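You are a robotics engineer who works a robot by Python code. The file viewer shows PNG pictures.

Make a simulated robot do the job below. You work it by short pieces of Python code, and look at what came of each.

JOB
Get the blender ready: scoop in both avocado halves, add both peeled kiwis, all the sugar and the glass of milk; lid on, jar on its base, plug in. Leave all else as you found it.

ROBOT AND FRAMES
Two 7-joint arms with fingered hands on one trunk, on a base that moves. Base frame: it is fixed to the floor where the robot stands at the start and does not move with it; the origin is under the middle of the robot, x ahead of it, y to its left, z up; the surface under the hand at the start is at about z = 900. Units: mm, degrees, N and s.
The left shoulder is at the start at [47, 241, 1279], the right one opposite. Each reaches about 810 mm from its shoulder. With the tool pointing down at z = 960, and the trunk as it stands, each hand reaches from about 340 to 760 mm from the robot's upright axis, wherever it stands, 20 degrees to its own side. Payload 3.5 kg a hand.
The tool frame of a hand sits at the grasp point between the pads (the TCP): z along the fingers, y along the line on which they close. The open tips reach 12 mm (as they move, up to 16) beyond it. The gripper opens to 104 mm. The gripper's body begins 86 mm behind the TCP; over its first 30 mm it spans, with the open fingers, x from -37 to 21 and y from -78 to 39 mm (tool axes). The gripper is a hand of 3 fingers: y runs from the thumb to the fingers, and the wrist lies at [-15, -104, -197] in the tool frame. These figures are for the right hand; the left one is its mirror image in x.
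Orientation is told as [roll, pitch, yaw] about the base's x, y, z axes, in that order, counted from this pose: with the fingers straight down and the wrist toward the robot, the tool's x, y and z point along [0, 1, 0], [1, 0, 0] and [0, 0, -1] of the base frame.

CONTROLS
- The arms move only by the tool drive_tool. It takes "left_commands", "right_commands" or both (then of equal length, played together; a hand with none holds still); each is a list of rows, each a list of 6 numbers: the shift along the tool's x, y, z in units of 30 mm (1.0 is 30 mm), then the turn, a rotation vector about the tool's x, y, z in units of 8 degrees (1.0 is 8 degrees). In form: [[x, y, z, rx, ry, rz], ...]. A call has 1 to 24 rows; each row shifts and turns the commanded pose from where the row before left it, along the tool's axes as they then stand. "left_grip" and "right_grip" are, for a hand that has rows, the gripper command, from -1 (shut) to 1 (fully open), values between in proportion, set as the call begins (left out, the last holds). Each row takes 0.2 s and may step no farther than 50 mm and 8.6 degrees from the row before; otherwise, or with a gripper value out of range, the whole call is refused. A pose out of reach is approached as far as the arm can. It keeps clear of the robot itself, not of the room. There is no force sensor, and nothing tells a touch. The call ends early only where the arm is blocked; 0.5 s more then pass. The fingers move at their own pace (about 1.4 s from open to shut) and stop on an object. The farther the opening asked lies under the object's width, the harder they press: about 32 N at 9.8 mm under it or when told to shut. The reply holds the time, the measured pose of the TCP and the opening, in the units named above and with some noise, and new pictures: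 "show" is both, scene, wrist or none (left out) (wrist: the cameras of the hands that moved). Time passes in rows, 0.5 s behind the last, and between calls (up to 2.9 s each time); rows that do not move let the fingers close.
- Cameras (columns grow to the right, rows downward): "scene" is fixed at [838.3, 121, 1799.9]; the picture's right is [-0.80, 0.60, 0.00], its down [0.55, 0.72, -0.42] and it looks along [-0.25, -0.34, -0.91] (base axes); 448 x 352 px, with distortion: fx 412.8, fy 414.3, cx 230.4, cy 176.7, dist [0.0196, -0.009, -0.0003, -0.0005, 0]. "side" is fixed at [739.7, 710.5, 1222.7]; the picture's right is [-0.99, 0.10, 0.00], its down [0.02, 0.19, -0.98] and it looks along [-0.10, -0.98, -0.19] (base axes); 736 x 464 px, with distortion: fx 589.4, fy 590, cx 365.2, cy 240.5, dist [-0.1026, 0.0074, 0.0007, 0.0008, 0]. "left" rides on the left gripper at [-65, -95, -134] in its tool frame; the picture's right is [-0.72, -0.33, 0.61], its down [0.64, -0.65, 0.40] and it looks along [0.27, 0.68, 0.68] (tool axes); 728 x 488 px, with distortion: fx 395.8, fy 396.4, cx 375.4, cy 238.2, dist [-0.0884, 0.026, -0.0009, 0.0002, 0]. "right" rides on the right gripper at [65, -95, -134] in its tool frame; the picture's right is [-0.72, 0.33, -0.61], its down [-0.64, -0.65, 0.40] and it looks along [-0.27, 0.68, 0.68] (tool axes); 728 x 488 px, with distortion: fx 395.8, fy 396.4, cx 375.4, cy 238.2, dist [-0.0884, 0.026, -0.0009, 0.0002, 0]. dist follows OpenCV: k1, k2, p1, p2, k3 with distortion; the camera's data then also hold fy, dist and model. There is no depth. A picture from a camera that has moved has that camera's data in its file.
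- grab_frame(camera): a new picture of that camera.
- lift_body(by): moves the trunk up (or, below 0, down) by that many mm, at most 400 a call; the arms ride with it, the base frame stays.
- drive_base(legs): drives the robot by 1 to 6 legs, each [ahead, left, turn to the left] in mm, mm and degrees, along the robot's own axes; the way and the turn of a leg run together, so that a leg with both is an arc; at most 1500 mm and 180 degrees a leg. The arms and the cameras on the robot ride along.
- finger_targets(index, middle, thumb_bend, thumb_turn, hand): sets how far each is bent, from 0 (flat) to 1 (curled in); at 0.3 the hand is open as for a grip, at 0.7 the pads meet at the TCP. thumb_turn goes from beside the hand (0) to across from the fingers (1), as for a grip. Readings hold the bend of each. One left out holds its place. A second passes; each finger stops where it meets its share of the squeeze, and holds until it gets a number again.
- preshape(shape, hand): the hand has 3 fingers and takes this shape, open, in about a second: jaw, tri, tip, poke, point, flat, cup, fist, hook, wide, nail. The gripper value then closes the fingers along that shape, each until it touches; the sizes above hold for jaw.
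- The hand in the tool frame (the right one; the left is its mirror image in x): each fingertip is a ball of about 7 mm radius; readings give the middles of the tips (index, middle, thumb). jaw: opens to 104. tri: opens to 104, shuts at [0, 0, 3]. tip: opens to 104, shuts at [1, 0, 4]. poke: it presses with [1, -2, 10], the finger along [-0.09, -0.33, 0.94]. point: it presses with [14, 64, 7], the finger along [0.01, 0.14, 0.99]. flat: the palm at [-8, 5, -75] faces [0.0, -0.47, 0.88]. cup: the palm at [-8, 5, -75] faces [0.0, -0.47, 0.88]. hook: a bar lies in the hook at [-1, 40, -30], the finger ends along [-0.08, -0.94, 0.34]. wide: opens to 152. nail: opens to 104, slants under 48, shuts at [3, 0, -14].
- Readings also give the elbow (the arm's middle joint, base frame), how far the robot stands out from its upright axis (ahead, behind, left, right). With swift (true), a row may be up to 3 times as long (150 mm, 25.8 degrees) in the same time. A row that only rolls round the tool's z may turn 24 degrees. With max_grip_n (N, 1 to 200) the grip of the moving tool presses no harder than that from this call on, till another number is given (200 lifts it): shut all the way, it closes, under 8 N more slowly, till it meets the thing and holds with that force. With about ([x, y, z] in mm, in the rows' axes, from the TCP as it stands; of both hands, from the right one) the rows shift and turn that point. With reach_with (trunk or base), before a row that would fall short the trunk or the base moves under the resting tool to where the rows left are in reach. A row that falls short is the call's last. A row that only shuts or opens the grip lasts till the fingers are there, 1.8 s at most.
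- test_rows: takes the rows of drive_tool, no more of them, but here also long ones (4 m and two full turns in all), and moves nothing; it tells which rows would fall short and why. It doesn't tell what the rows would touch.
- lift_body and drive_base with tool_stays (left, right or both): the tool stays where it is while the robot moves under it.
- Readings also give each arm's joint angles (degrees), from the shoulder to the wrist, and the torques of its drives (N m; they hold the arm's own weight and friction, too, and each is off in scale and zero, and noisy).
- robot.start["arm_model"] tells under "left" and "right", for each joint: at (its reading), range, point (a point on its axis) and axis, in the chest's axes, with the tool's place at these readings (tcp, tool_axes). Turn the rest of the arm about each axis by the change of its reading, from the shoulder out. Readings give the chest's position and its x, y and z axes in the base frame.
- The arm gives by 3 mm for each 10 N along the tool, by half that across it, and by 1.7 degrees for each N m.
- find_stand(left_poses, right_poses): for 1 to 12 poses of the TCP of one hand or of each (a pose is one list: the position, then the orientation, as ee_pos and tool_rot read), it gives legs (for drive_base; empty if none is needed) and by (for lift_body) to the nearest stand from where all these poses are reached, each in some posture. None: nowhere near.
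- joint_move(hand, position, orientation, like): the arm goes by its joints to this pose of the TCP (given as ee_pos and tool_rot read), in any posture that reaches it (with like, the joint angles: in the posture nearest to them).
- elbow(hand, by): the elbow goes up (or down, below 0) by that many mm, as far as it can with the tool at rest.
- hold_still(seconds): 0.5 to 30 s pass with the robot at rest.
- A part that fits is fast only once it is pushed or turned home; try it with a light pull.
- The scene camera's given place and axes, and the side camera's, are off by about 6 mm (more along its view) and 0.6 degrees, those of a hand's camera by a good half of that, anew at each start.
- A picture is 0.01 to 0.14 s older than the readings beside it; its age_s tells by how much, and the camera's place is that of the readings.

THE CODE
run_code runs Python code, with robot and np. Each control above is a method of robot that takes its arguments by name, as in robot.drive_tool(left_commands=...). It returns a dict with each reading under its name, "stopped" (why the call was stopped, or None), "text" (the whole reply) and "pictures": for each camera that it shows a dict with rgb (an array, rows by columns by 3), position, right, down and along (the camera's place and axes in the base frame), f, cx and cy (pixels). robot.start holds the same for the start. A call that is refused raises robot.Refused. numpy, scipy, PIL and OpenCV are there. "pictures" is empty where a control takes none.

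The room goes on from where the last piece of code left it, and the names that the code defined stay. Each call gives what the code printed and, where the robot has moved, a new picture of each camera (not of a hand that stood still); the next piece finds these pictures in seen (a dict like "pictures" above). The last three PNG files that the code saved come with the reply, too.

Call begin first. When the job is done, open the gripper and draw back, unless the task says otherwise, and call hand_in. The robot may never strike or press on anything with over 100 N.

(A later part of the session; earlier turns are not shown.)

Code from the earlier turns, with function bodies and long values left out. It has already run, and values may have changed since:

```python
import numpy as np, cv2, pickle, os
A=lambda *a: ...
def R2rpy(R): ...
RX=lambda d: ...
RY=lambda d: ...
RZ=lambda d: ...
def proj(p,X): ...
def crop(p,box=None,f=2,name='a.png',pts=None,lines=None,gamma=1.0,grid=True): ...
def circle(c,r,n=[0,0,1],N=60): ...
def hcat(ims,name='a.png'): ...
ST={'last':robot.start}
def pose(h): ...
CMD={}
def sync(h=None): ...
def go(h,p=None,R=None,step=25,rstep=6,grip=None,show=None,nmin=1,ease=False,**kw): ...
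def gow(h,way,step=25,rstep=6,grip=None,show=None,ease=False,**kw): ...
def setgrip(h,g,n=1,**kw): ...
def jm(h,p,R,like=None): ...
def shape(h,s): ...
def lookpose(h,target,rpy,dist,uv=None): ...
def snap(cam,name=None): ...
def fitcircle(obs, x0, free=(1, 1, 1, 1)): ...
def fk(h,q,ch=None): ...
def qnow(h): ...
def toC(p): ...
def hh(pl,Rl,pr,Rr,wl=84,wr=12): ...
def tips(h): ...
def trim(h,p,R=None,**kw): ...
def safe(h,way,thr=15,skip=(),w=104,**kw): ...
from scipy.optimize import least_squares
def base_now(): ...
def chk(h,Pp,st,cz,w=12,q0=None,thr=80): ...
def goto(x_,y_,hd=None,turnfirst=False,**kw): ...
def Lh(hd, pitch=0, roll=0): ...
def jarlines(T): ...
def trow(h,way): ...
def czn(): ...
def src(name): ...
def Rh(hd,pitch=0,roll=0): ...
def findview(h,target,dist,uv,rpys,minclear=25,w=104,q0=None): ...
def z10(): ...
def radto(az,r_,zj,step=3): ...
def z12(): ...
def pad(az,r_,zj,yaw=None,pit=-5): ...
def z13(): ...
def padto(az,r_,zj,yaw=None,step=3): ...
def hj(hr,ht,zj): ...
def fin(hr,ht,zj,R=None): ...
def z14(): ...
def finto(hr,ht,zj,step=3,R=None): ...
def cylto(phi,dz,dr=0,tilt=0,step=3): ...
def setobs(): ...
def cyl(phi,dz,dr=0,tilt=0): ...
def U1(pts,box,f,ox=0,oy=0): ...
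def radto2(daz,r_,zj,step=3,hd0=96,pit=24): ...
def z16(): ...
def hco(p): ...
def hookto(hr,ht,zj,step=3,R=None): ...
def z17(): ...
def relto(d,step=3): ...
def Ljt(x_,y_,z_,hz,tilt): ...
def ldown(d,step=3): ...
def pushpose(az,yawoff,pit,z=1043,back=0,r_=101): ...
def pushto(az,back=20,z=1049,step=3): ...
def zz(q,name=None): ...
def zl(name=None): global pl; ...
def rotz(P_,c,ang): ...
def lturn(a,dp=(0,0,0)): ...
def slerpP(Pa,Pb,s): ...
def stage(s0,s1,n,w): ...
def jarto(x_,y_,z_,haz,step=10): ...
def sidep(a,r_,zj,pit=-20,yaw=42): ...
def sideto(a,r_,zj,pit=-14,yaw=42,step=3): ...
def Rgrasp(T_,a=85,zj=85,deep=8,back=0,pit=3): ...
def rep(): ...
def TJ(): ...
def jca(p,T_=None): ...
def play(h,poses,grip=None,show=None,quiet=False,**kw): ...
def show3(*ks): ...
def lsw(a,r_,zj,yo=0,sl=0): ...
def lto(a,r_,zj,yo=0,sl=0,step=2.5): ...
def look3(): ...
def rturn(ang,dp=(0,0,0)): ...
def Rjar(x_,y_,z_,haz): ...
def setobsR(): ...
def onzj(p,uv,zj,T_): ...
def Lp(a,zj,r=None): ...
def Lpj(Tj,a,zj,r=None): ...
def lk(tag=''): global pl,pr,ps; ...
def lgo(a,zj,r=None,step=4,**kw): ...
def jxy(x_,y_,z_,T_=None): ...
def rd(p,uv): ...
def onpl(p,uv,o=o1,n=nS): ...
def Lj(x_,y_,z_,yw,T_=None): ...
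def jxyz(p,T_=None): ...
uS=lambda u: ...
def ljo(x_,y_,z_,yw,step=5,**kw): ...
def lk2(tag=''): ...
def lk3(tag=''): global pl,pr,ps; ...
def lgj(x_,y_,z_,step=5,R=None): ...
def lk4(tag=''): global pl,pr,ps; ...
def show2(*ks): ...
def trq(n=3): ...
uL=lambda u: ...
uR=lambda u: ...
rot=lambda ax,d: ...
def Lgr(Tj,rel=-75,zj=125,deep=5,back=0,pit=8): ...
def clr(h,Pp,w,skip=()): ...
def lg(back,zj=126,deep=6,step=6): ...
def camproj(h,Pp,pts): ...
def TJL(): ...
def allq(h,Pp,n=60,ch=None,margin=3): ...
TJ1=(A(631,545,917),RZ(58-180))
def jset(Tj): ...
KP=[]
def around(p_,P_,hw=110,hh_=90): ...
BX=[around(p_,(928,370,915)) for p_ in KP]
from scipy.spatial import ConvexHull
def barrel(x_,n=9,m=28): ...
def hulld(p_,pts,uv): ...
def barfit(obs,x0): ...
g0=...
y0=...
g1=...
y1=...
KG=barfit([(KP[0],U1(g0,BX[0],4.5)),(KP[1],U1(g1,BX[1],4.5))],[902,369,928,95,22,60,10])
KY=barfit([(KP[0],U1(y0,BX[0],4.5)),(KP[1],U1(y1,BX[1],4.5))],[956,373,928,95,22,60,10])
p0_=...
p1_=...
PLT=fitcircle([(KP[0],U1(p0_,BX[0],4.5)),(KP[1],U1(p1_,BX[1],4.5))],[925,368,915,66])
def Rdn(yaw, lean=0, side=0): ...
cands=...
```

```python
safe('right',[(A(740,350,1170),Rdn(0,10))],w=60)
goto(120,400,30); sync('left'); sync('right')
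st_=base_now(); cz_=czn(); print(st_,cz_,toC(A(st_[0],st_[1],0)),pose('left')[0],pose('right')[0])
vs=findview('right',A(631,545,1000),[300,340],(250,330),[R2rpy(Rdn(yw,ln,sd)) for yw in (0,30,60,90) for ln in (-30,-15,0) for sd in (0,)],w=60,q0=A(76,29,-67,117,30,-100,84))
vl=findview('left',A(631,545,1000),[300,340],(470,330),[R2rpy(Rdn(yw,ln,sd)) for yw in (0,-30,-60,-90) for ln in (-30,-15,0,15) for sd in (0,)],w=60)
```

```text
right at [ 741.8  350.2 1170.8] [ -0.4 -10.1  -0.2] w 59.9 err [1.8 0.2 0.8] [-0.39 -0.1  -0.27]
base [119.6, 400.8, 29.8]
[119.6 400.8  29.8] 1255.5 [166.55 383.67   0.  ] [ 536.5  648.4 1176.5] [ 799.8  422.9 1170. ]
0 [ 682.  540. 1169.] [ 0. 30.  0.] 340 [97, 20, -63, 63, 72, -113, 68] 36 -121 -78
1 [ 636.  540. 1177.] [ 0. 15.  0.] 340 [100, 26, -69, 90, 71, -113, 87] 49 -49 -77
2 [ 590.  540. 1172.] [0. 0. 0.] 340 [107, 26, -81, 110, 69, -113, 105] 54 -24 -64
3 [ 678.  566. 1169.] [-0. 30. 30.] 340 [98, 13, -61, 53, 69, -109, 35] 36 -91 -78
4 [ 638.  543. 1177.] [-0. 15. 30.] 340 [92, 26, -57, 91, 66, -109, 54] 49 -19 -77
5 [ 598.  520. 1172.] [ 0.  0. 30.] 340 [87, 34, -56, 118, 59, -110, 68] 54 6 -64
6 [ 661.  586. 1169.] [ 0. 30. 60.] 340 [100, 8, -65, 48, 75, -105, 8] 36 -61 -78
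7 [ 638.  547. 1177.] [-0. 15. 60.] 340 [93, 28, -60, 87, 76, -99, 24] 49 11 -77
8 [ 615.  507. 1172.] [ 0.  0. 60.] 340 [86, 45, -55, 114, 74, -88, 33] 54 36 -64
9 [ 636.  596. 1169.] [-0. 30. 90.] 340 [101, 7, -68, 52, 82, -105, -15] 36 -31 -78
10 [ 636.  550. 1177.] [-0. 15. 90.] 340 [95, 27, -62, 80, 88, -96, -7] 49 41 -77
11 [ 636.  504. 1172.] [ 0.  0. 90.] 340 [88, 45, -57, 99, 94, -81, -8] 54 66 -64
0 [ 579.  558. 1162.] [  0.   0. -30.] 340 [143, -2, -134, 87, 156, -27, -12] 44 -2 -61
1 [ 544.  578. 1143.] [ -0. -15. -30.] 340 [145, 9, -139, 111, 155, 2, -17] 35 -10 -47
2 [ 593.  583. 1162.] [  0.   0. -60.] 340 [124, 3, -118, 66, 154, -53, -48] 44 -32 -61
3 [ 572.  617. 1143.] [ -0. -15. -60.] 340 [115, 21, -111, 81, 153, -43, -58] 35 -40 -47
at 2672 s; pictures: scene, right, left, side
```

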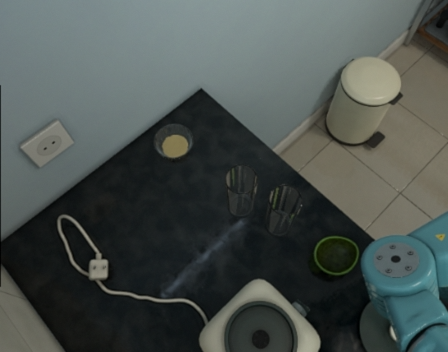

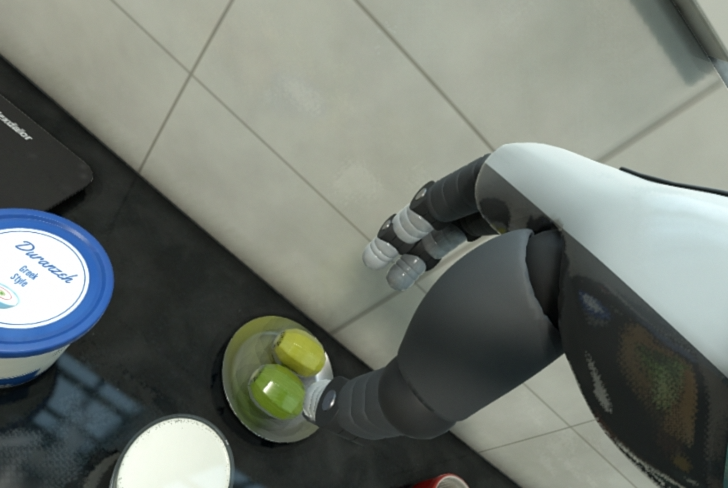

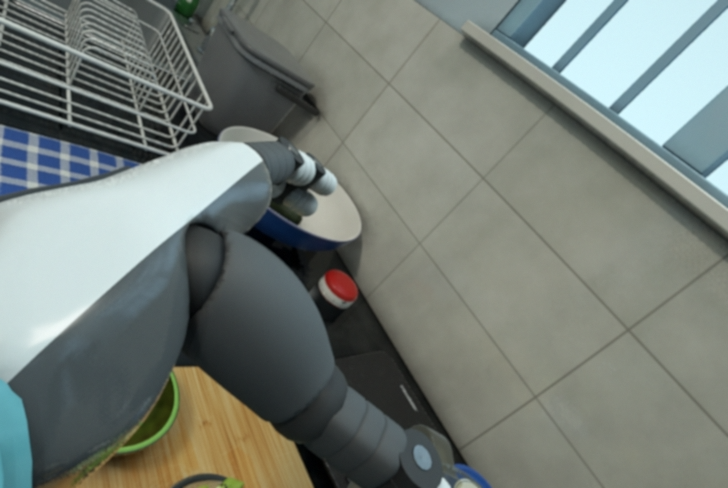

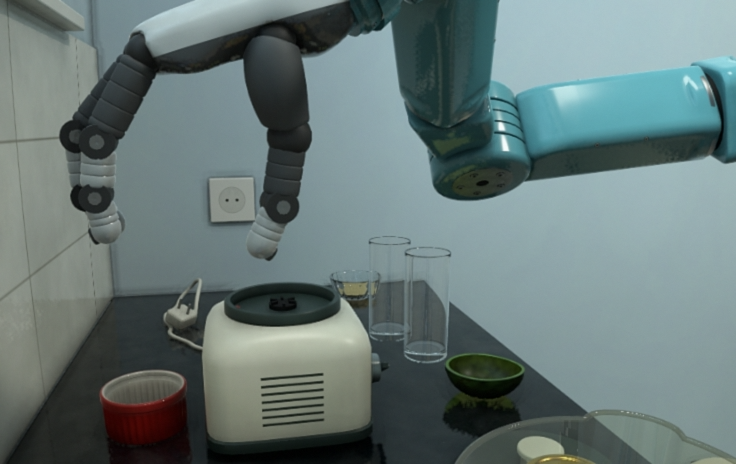

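```python
vl=findview('left',A(631,545,1060),[380,420],(520,250),[R2rpy(Lh(hd,pt)) for hd in (-20,-35,-50) for pt in (30,45,60)],w=104)
```

```text
at 2672 s; pictures: none, as the robot has not moved
```

```python
for hd,pt,d_ in [(-35,30,380),(-50,30,380),(-65,30,380),(-65,45,380),(-50,45,330),(-80,30,380),(-80,45,380)]:
    Pl=lookpose('left',A(631,545,1060),list(R2rpy(Lh(hd,pt))),d_,(520,250))
    print(hd,pt,Pl[0].round(),chk('left',Pl,st_,cz_,w=104),chk('left',Pl,st_,cz_,w=104,q0=A(60,20,-70,110,0,-70,150))[:2],hh(*Pl,*vs[7][0],104,60)[0].round())
```

```text
Traceback (most recent call last):
  File "code715", line 3, in <module>
    print(hd,pt,Pl[0].round(),chk('left',Pl,st_,cz_,w=104),chk('left',Pl,st_,cz_,w=104,q0=A(60,20,-70,110,0,-70,150))[:2],hh(*Pl,*vs[7][0],104,60)[0].round())
                                                                                                                          ^^^^^^^^^^^^^^^^^^^^^^^^^^^^^^^^^
AttributeError: 'int' object has no attribute 'round'
at 2672 s; pictures: none, as the robot has not moved
```

```python
for hd,pt,d_ in [(-35,30,380),(-50,30,380),(-65,30,380),(-65,45,380),(-50,45,330),(-80,30,380),(-80,45,380)]:
    Pl=lookpose('left',A(631,545,1060),list(R2rpy(Lh(hd,pt))),d_,(520,250))
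    print(hd,pt,Pl[0].round(),chk('left',Pl,st_,cz_,w=104),chk('left',Pl,st_,cz_,w=104,q0=A(60,20,-70,110,0,-70,150))[:2],hh(Pl[0],Pl[1],vs[7][0][0],vs[7][0][1],104,60)[0])
```

```text
-35 30 [ 415.  575. 1108.] ([-2, -15, -51, 142, 140, 81, -105], 62.9, {}) ([86, 12, -102, 142, 11, -113, 170], 62.9) 191
-50 30 [ 430.  630. 1108.] ([126, 43, -145, 142, 162, 43, 14], 31.1, {}) ([62, 58, -71, 142, 25, -47, 125], 30.7) 181
-65 30 [ 459.  679. 1108.] ([125, 55, -139, 131, 161, 15, 5], 0.0, {}) ([80, 65, -86, 131, 49, -23, 103], 0.0) 171
-65 45 [ 467.  662. 1157.] ([28, -21, -26, 142, 162, 113, -144], 94.2, {}) ([87, 55, -73, 132, 63, -53, 96], 0.0) 145
-50 45 [ 481.  609. 1125.] ([21, -21, -31, 141, 162, 107, -132], 35.3, {'jar': (70, 'hand8')}) ([77, 37, -71, 139, 36, -80, 122], 0.0) 125
-80 30 [ 499.  719. 1108.] ([105, 54, -115, 104, 160, -20, -5], 0.0, {}) ([125, 43, -145, 104, 41, 24, 125], 0.0) 161
-80 45 [ 502.  700. 1157.] ([136, 42, -139, 110, 162, -14, 5], 0.0, {}) ([97, 53, -86, 110, 100, -39, 50], 0.0) 131
at 2672 s; pictures: none, as the robot has not moved
```

```python
shape('left','jaw')
w=[(A(520,760,1260),Lh(-25,10))]
tx=trow('left',w); print(tx)
if 'every row' in tx:
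    gow('left',w)
    Pl=lookpose('left',A(631,545,1060),list(R2rpy(Lh(-70,30))),380,(520,250))
    Pu=(A(500,760,1260),Lh(-60,20)); q_=chk('left',Pu,st_,cz_,q0=A(80,65,-86,131,49,-23,103)); print(q_)
    jm('left',Pu[0],Pu[1],like=q_[0]); print(qnow('left').round())
    safe('left',[Pl]); print(qnow('left').round())
```

```text
left hand would fall short: row 1 (row 1: joint 5 at its end (1 is at the shoulder); short by 70.0 mm and 9.0 degrees; another posture of the arm reaches the last pose; with reach_with the robot looks for a place from which the rows are in reach)
left fingertips at the last pose, as now bent (base frame): [[546.0, 812.0, 1266.0], [545.0, 813.0, 1249.0], [494.0, 705.0, 1262.0]]
at 2673 s; pictures: scene, left, side
```

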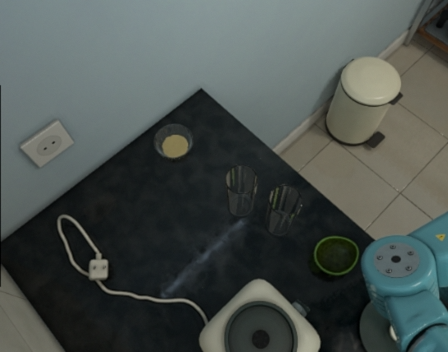

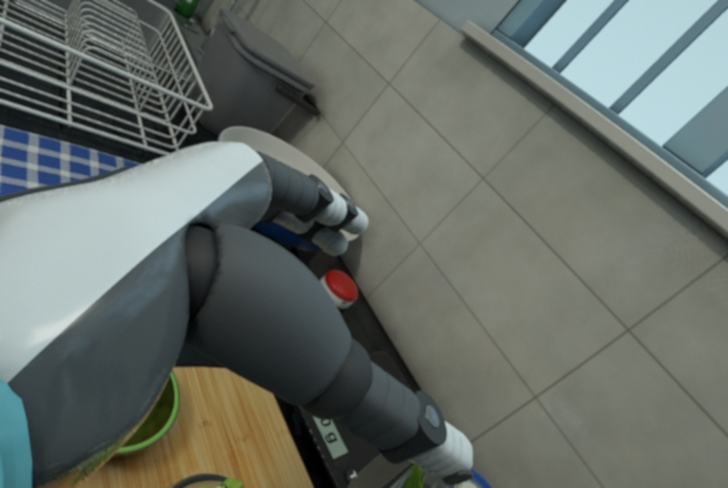

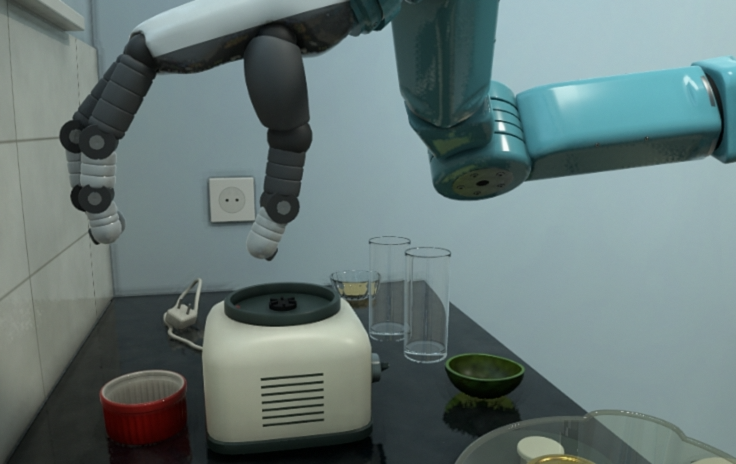

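```python
print(qnow('left').round())
ok=False
for w in ([(A(500,800,1300),Lh(10,-10))],[(A(500,780,1300),Lh(20,-5))],[(A(520,720,1300),Lh(10,-15))],[(A(500,760,1280),Lh(25,0))]):
    tx=trow('left',w); print(tx.split('\n')[0])
    if 'every row' in tx: ok=True; break
if ok:
    gow('left',w); qa=qnow('left')
    Pl=lookpose('left',A(631,545,1060),list(R2rpy(Lh(-70,30))),380,(520,250))
    Pu=(A(480,780,1290),Lh(-55,20)); q_=chk('left',Pu,st_,cz_,q0=A(80,65,-86,131,49,-23,103)); print(qa.round(),q_)
    print([fk('left',qa+(A(q_[0])-qa)*t)[0].round().tolist() for t in np.linspace(0,1,9)])
```

```text
[ 44.  11. -62. 131. 146.  96. -43.]
every row is in reach
left at [ 498.8  798.6 1298.9] [-100.     0.1   99.9] w 101.4 err [-1.2 -1.4 -1.1] [-0.1  -0.02 -0.1 ]
[ 48.  18. -41. 134. 142.  92. -43.] ([105, 71, -83, 118, 95, -28, 83], 0.0, {})
[[500.0, 799.0, 1299.0], [496.0, 768.0, 1380.0], [485.0, 721.0, 1431.0], [475.0, 673.0, 1448.0], [472.0, 640.0, 1436.0], [476.0, 632.0, 1405.0], [483.0, 655.0, 1366.0], [487.0, 706.0, 1327.0], [478.0, 782.0, 1295.0]]
at 2675 s; pictures: scene, left, side
```

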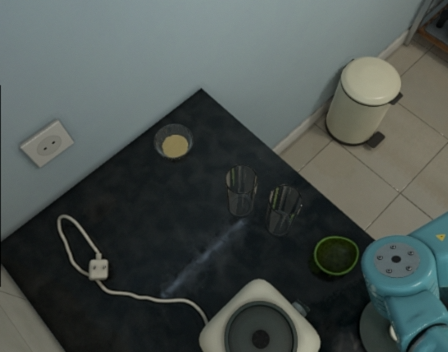

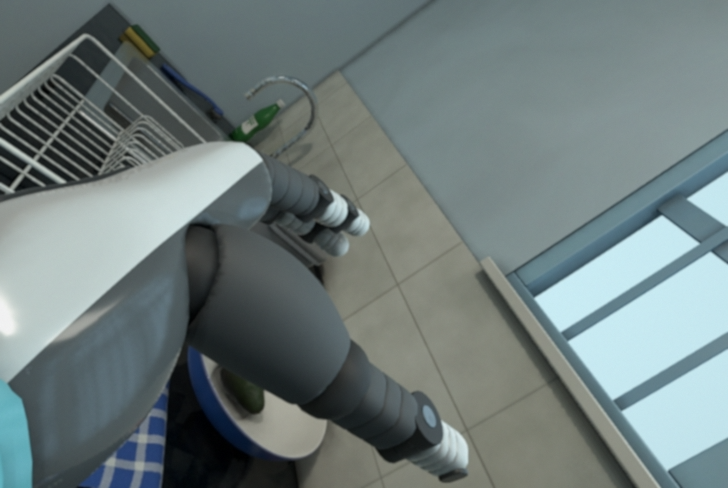

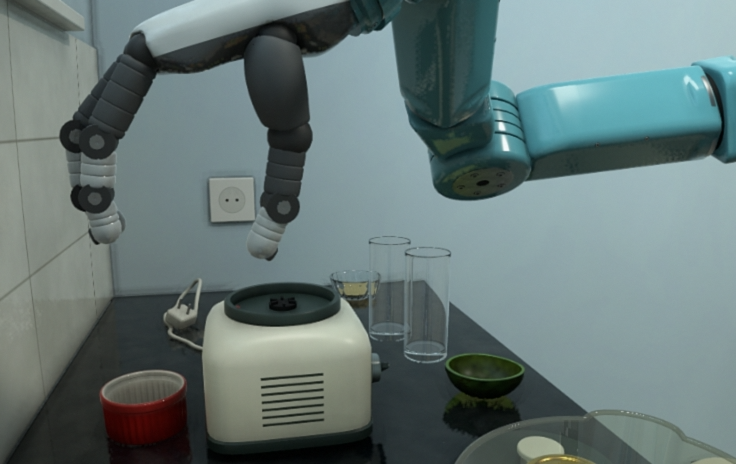

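```python
jm('left',Pu[0],Pu[1],like=[90,65,-75,120,70,-30,100]); print(qnow('left').round())
safe('left',[Pl]); print(qnow('left').round()); PLW=Pl
safe('right',[vs[7][0]],w=60); print(qnow('right').round())
pj=snap('right'); pl=snap('left')
BJ=around(pj,(631,545,1050),150,150); print(BJ)
crop(pj,BJ,3.2,'a.png',lines=jarlines(TJ1)[:3],gamma=0.8)
crop(pl,(380,100,728,488),2.4,'b.png',lines=jarlines(TJ1)[:3],gamma=0.8)
```

```text
left [480.1, 780.0, 1290.1] [-70.0, -0.1, 34.8] w 101.4 q [125.3, 69.8, -108.3, 117.6, 102.2, -20.1, 79.1] elb [11.0, 932.9, 1314.9]
t 2678.2 base [119.5, 400.7, 29.8] chest [148.6, 416.1, 1258.1]
[ 125.   70. -108.  118.  102.  -20.   79.]
left at [ 471.1  693.8 1108.6] [-59.9   0.1  20. ] w 101.4 err [0.15 0.27 0.64] [ 0.06  0.13 -0.  ]
[ 106.   61. -115.  123.   72.   -8.   86.]
right at [ 639.   548.4 1177.6] [-0.4 15.  60.1] w 59.9 err [0.77 1.44 0.93] [-0.19 -0.33  0.2 ]
[  92.   26.  -56.   87.   74. -102.   23.]
(114, 184, 414, 484)
at 2683 s; pictures: scene, right, left, side, a.png, b.png
```

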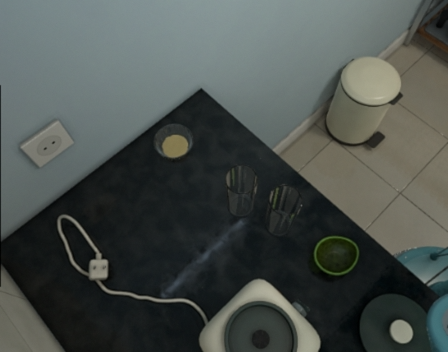

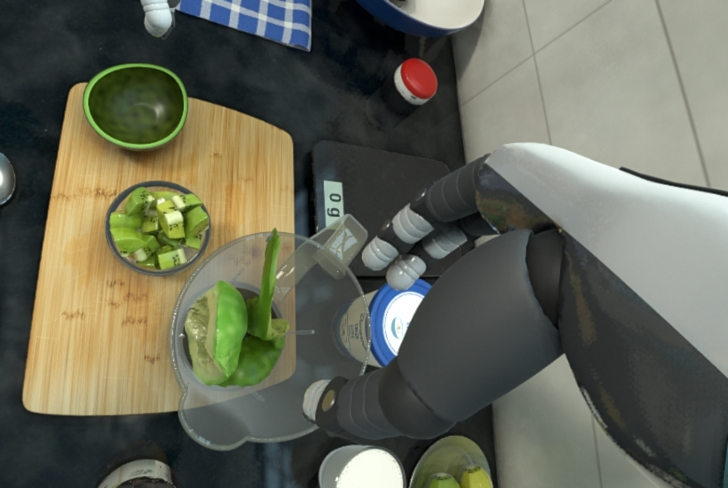

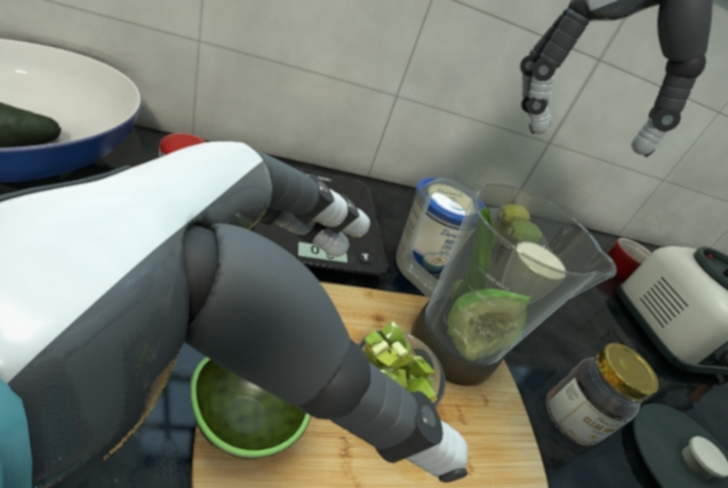

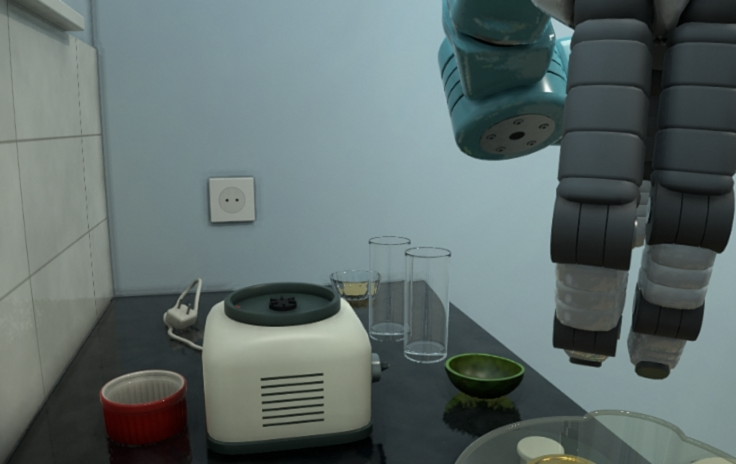

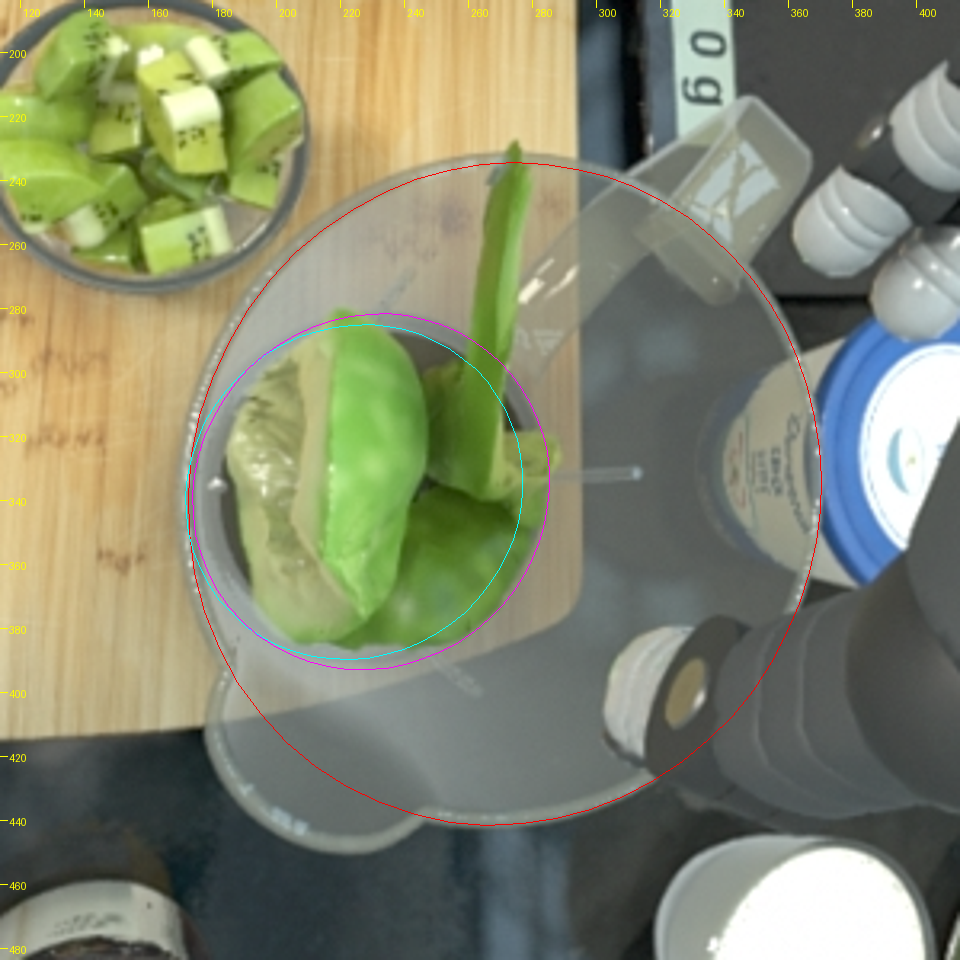

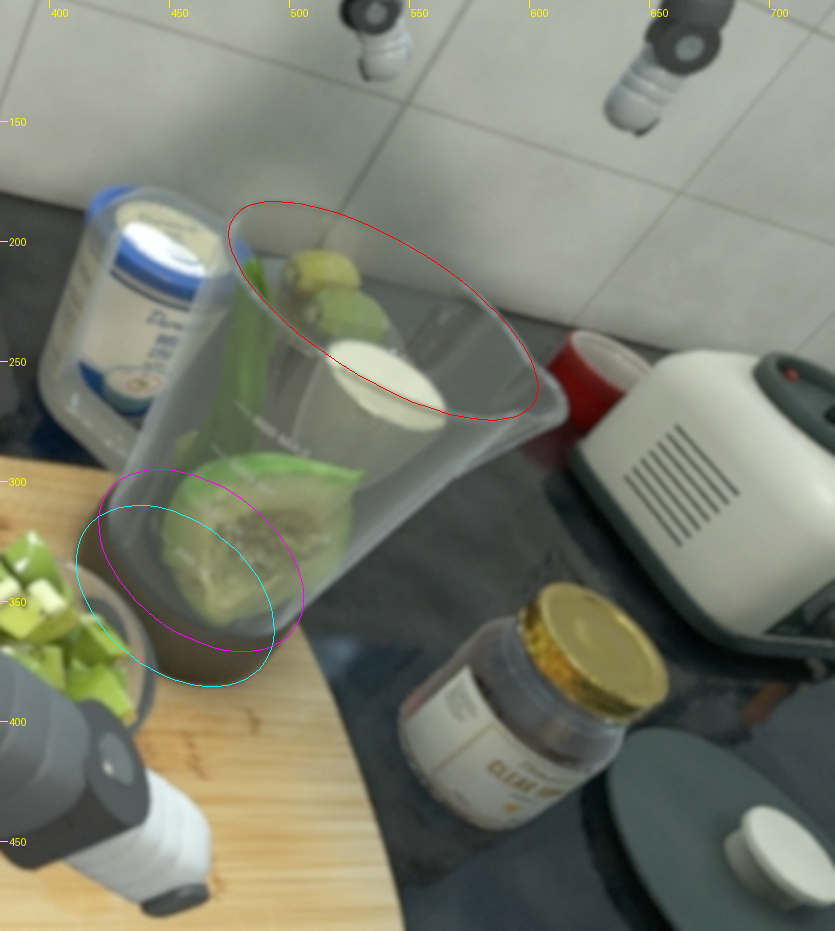

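```python
Rg=Rdn(5,8)
safe('right',[(A(760,440,1170),Rdn(25,0)),(A(898,371,1080),Rg)],w=60,grip=58/52-1)
K2=snap('right')
safe('right',[(A(898,371,985),Rg)],w=60,thr=10); trim('right',A(898,371,985),Rg)
K3=snap('right'); rep()
hcat([crop(p_,around(p_,(915,372,930),130,110),3.5,None,lines=barrel(KG,5)+barrel(KY,5)+[circle(PLT[:3],PLT[3])],grid=False) for p_ in (K2,K3)],'a.png')
```

```text
right at [ 897.6  373.4 1081.3] [ 0.1 -8.2  5.2] w 58.9 err [-0.4  2.4  1.3] [ 0.12 -0.19  0.21]
right at [899.5 371.8 985.8] [-0.1 -8.5  5.1] w 58.9 err [1.5 0.8 0.8] [-0.05 -0.51  0.09]
right at [897.8 371.  985.1] [ 0.1 -7.8  5.1] w 58.9 err [1.3 0.8 0.9] [ 0.03 -0.3   0.2 ]
R 58.9 [[6.2, 36.0, 3.6], [-11.2, 36.5, 4.1], [0.0, -36.8, 3.4]] [13.96, 3.11, 4.06, 2.09, -0.37, 0.38, 0.09] | L 101.4 [[-5.6, 59.1, 2.1], [10.8, 59.0, 4.0], [0.1, -60.3, 2.5]] [9.94, -0.94, 6.32, 0.34]
at 2688 s; pictures: scene, right, side, a.png
```

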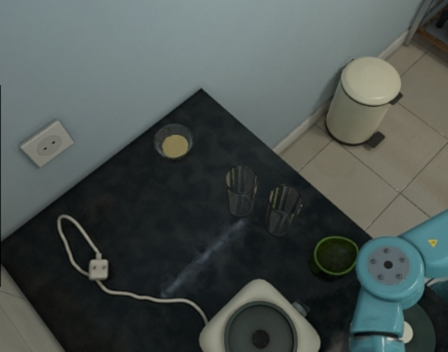

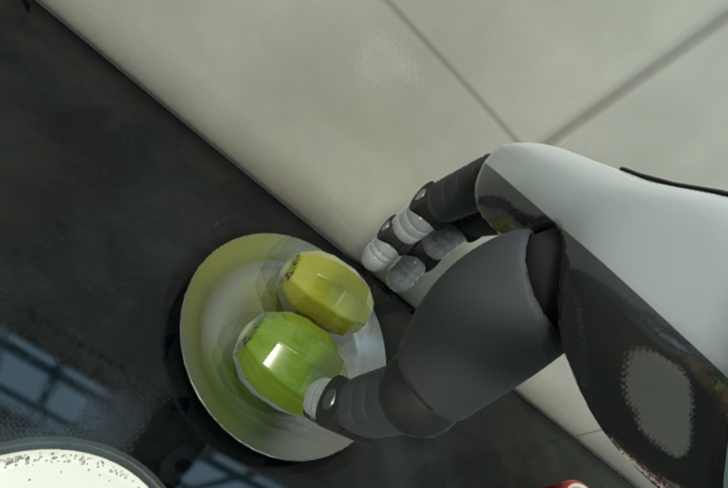

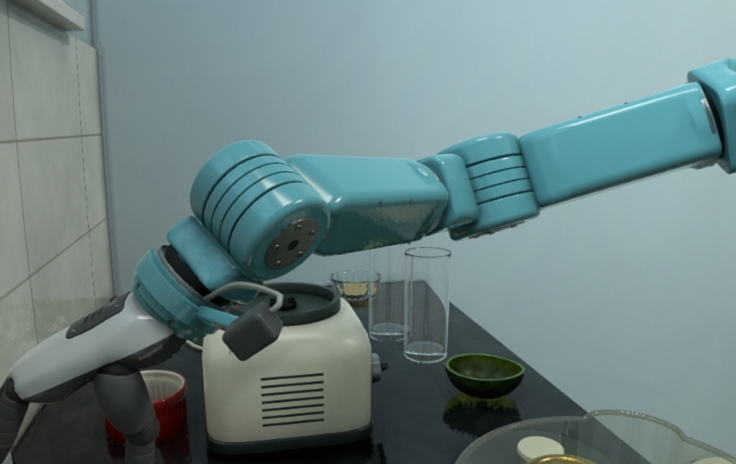

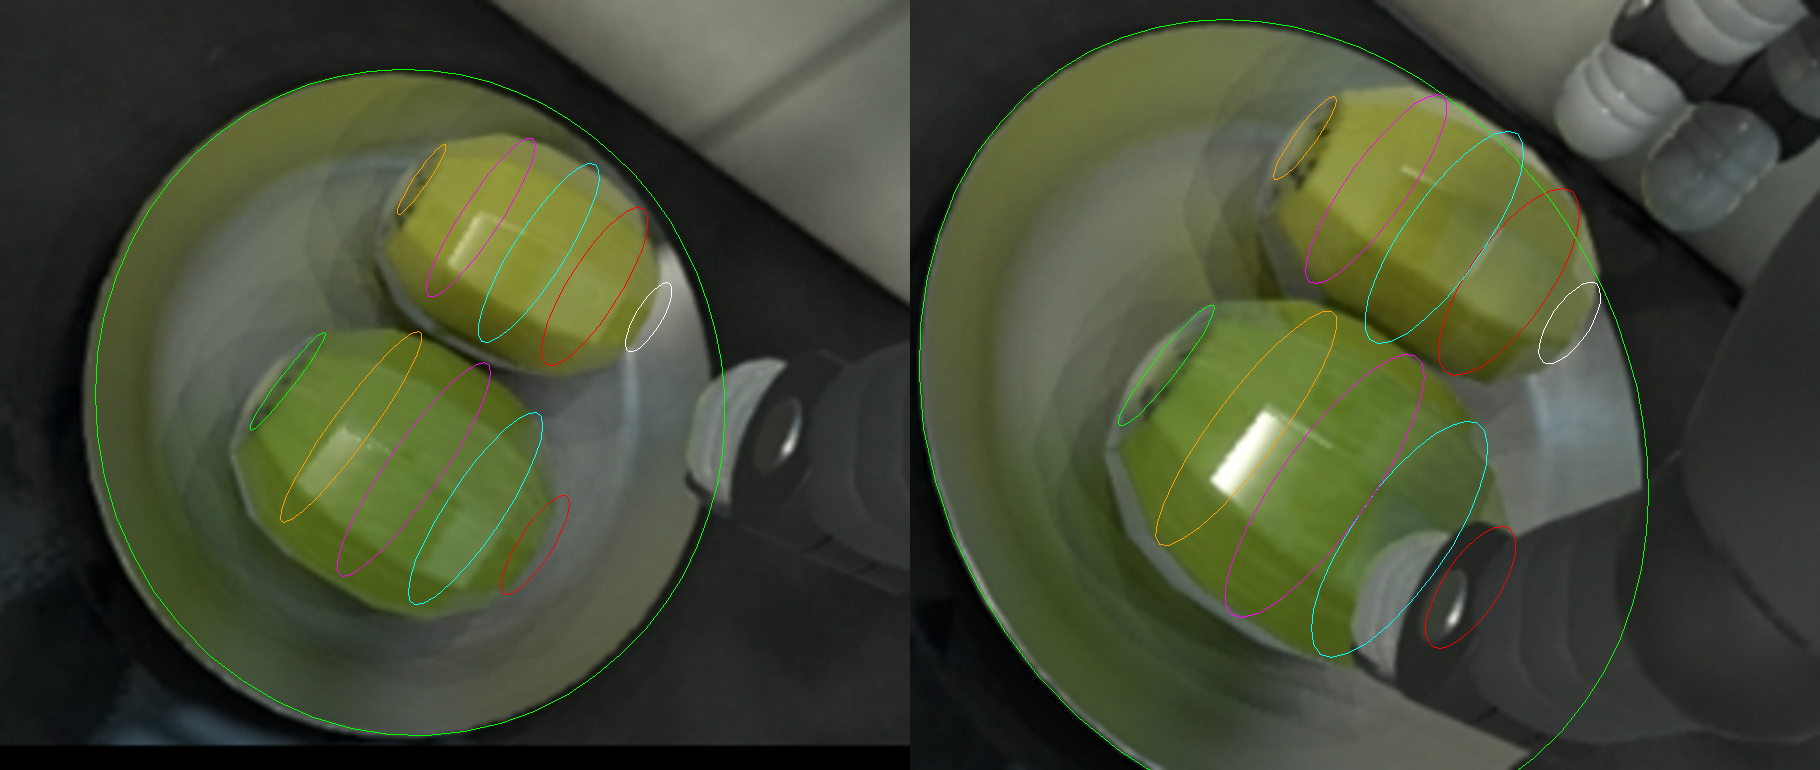

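```python
b2=around(K2,(915,372,930),130,110); b3=around(K3,(915,372,930),130,110)
g2=[(232,440),(255,385),(325,332),(400,330),(490,375),(545,450),(557,510),(535,570),(500,603),(420,618),(340,595),(250,520)]
y2=[(385,235),(400,190),(440,147),(500,133),(570,155),(635,205),(660,270),(650,320),(620,360),(560,375),(480,355),(410,310)]
g3=A([(1110,450),(1125,375),(1210,303),(1310,300),(1400,345),(1470,420),(1503,510),(1350,660),(1240,620),(1160,550)])-A(910,0)
y3=A([(1270,215),(1278,160),(1335,95),(1410,88),(1490,125),(1565,185),(1598,265),(1590,320),(1555,365),(1490,382),(1400,350),(1300,285)])-A(910,0)
KG=barfit([(KP[0],U1(g0,BX[0],4.5)),(KP[1],U1(g1,BX[1],4.5)),(K2,U1(g2,b2,3.5)),(K3,U1(g3,b3,3.5))],KG)
KY=barfit([(KP[0],U1(y0,BX[0],4.5)),(KP[1],U1(y1,BX[1],4.5)),(K2,U1(y2,b2,3.5)),(K3,U1(y3,b3,3.5))],KY)
print(barfit([(K2,U1(g2,b2,3.5)),(K3,U1(g3,b3,3.5))],KG))
print(tips('right'))
crop(K3,(280,200,480,460),4,'a.png',pts=tips('right'))
```

```text
[894.9 372.4 933.4  94.7  22.1  58.    9.8] rms 1.61
[947.1 376.3 932.1 101.6  21.8  57.4   9.8] rms 1.33
[891.5 374.4 938.9  94.4  21.5  57.5   9.1] rms 1.15
[891.48 374.42 938.95  94.36  21.48  57.54   9.06]
[[933.26 380.4  986.43]
 [935.37 363.12 985.97]
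 [861.94 367.81 976.74]]
at 2688 s; pictures: a.png
```

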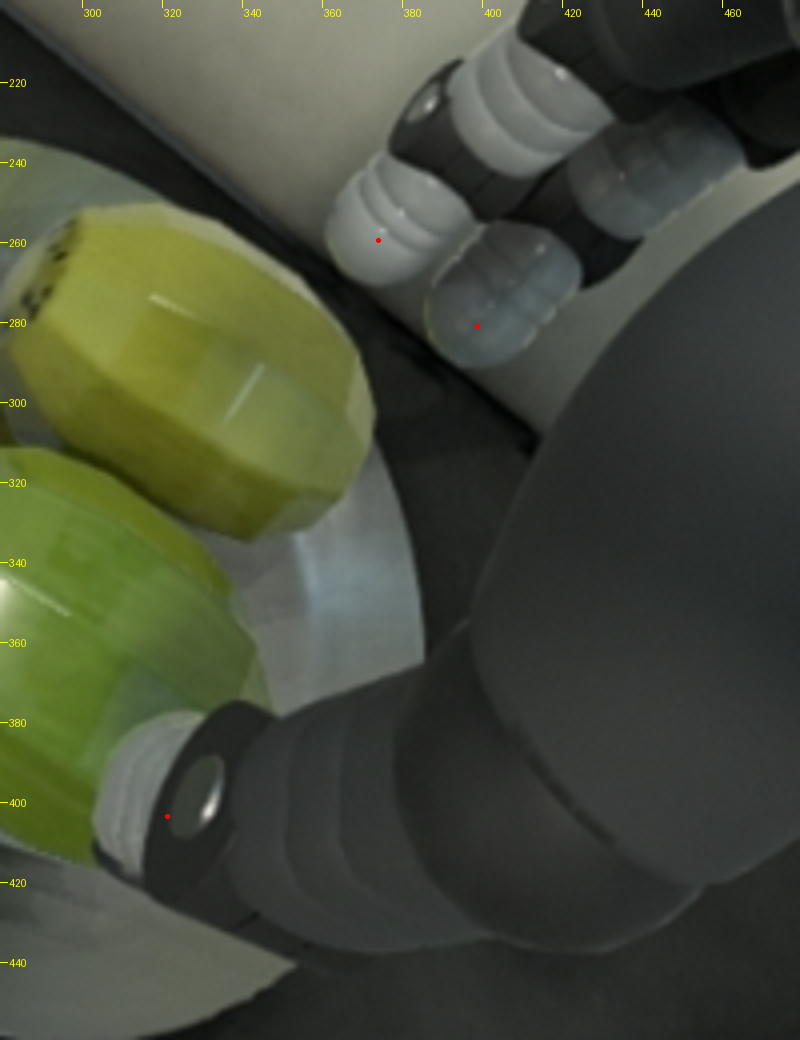

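```python
Rg=Rdn(5,2)
go('right',A(895,373,965),Rg,step=10,grip=52/52-1); trim('right',A(895,373,965),Rg)
offR=pose('right')[0]-CMD['right'][0]; RgC=CMD['right'][1]
ims=[]
for z_ in (950,938):
    go('right',A(895,373,z_)-offR,RgC,step=5); print(z_,ST['last']['right_joint torques'],tips('right').round(1).tolist())
    pr=snap('right'); ims.append(crop(pr,(200,150,500,460),3,None,grid=False))
hcat(ims,'a.png')
```

```text
right at [894.8 373.8 967.5] [ 0.  -1.8  5.1] w 50.9 err [-0.2  0.8  2.5] [-0.02  0.2   0.1 ]
right at [897.8 372.9 963.8] [ 0.  -2.1  5.1] w 51.3 err [2.6 0.7 1.3] [-0.01  0.1   0.2 ]
right at [892.1 372.  949. ] [ 0.  -2.1  5.1] w 51.3 err [-0.3 -0.3  0.3] [-0.01  0.1   0.2 ]
950 [13.87, 3.36, 3.66, 2.8, -0.39, 0.52, 0.1] [[924.2, 380.9, 946.4], [926.9, 363.9, 946.3], [857.8, 369.1, 944.7]]
right at [892.5 373.4 938.8] [ 0.  -2.4  5.1] w 51.7 err [0.1 1.1 2.1] [ 0.02 -0.2   0.2 ]
938 [13.97, 3.69, 3.97, 2.13, -0.19, 0.5, 0.01] [[924.6, 382.3, 936.4], [926.6, 365.8, 936.4], [858.2, 370.5, 934.4]]
at 2691 s; pictures: scene, right, side, a.png
```

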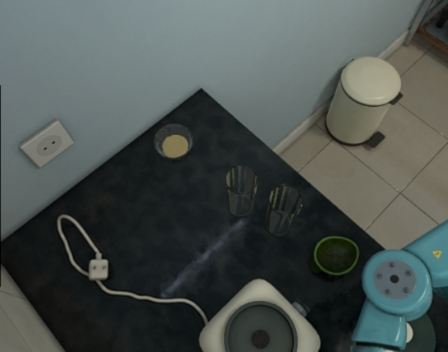

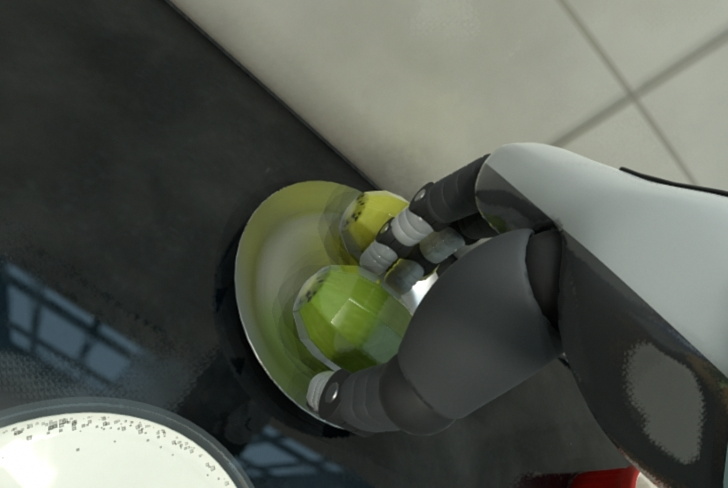

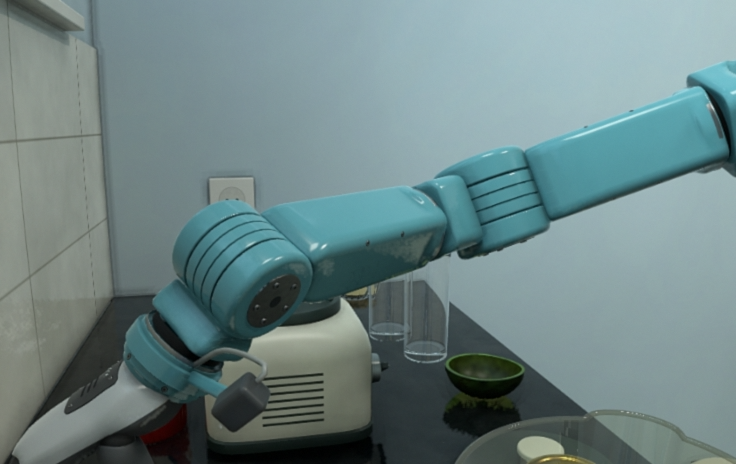

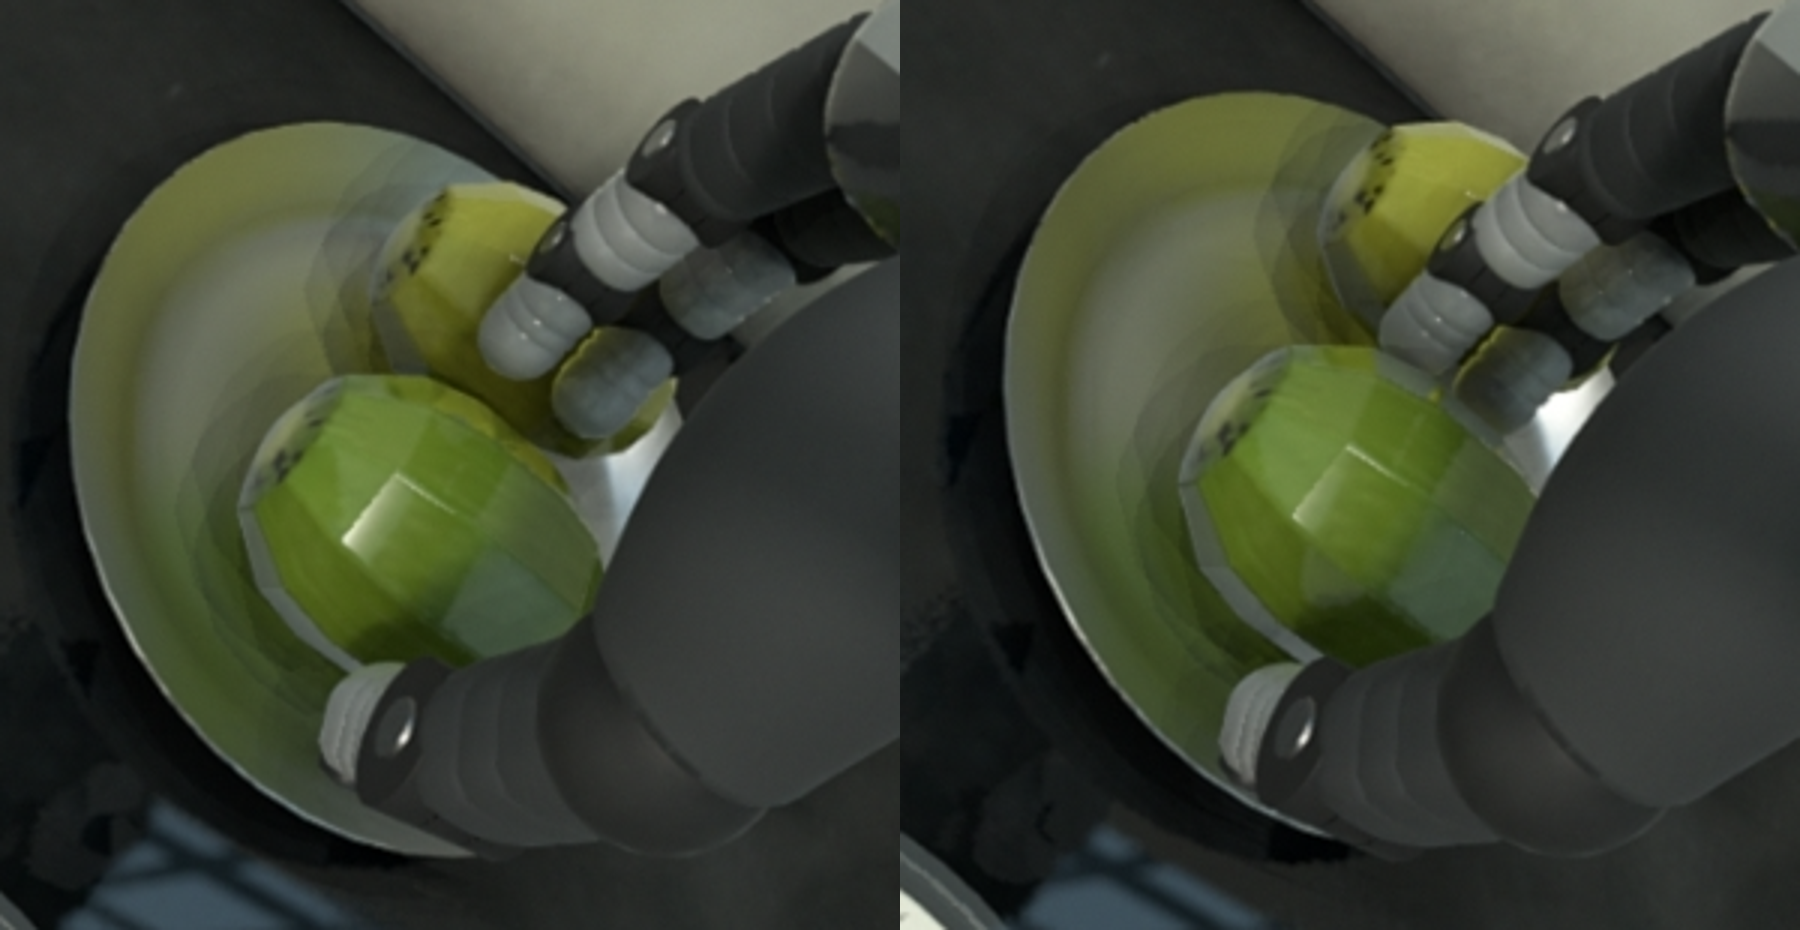

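```python
offR=A(0,0.5,1.0)
go('right',A(895,373,932)-offR,RgC,step=3,grip=47/52-1); print(ST['last']['right_joint torques'],tips('right').round(1).tolist())
go('right',A(896,373,926)-offR,RgC,step=3); print(ST['last']['right_joint torques'],tips('right').round(1).tolist())
pr=snap('right'); ims=[crop(pr,(200,150,500,460),3,None,grid=False)]
setgrip('right',-1,n=6,max_grip_n=5); rep(); print(tips('right').round(1).tolist())
pr=snap('right'); ims.append(crop(pr,(200,150,500,460),3,None,grid=False))
hcat(ims,'a.png')
```

```text
right at [894.6 372.8 930.7] [ 0.  -2.3  5.2] w 47.0 err [-0.4  0.3 -0.3] [ 0.01 -0.1   0.3 ]
[14.26, 2.9, 3.93, 2.2, -0.3, 0.44, 0.0] [[926.1, 382.6, 927.9], [925.8, 364.5, 926.6], [861.9, 369.8, 926.0]]
right at [897.1 374.  927.2] [ 0.  -2.4  5.1] w 45.8 err [1.1 1.5 2.2] [ 0.02 -0.2   0.2 ]
[12.82, 2.5, 3.41, 1.63, -0.25, 0.42, -0.02] [[927.8, 382.3, 924.4], [928.6, 366.5, 924.5], [866.6, 371.2, 923.1]]
right at [895.4 374.1 925. ] [ 0.  -2.3  5.2] w 37.3 err [-0.6  1.6  0. ] [ 0.01 -0.1   0.3 ]
R 37.3 [[6.2, 26.2, 3.4], [-11.2, 26.1, 4.3], [0.0, -28.1, 2.6]] [14.47, 3.83, 3.73, 2.4, -0.34, 0.58, 0.01] | L 101.4 [[-5.6, 59.1, 2.1], [10.8, 59.0, 4.0], [0.1, -60.3, 2.5]] [10.15, -1.13, 6.14, 0.37]
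[[921.0, 382.7, 922.7], [922.6, 365.3, 921.8], [867.5, 371.6, 921.3]]
at 2695 s; pictures: scene, right, side, a.png
```

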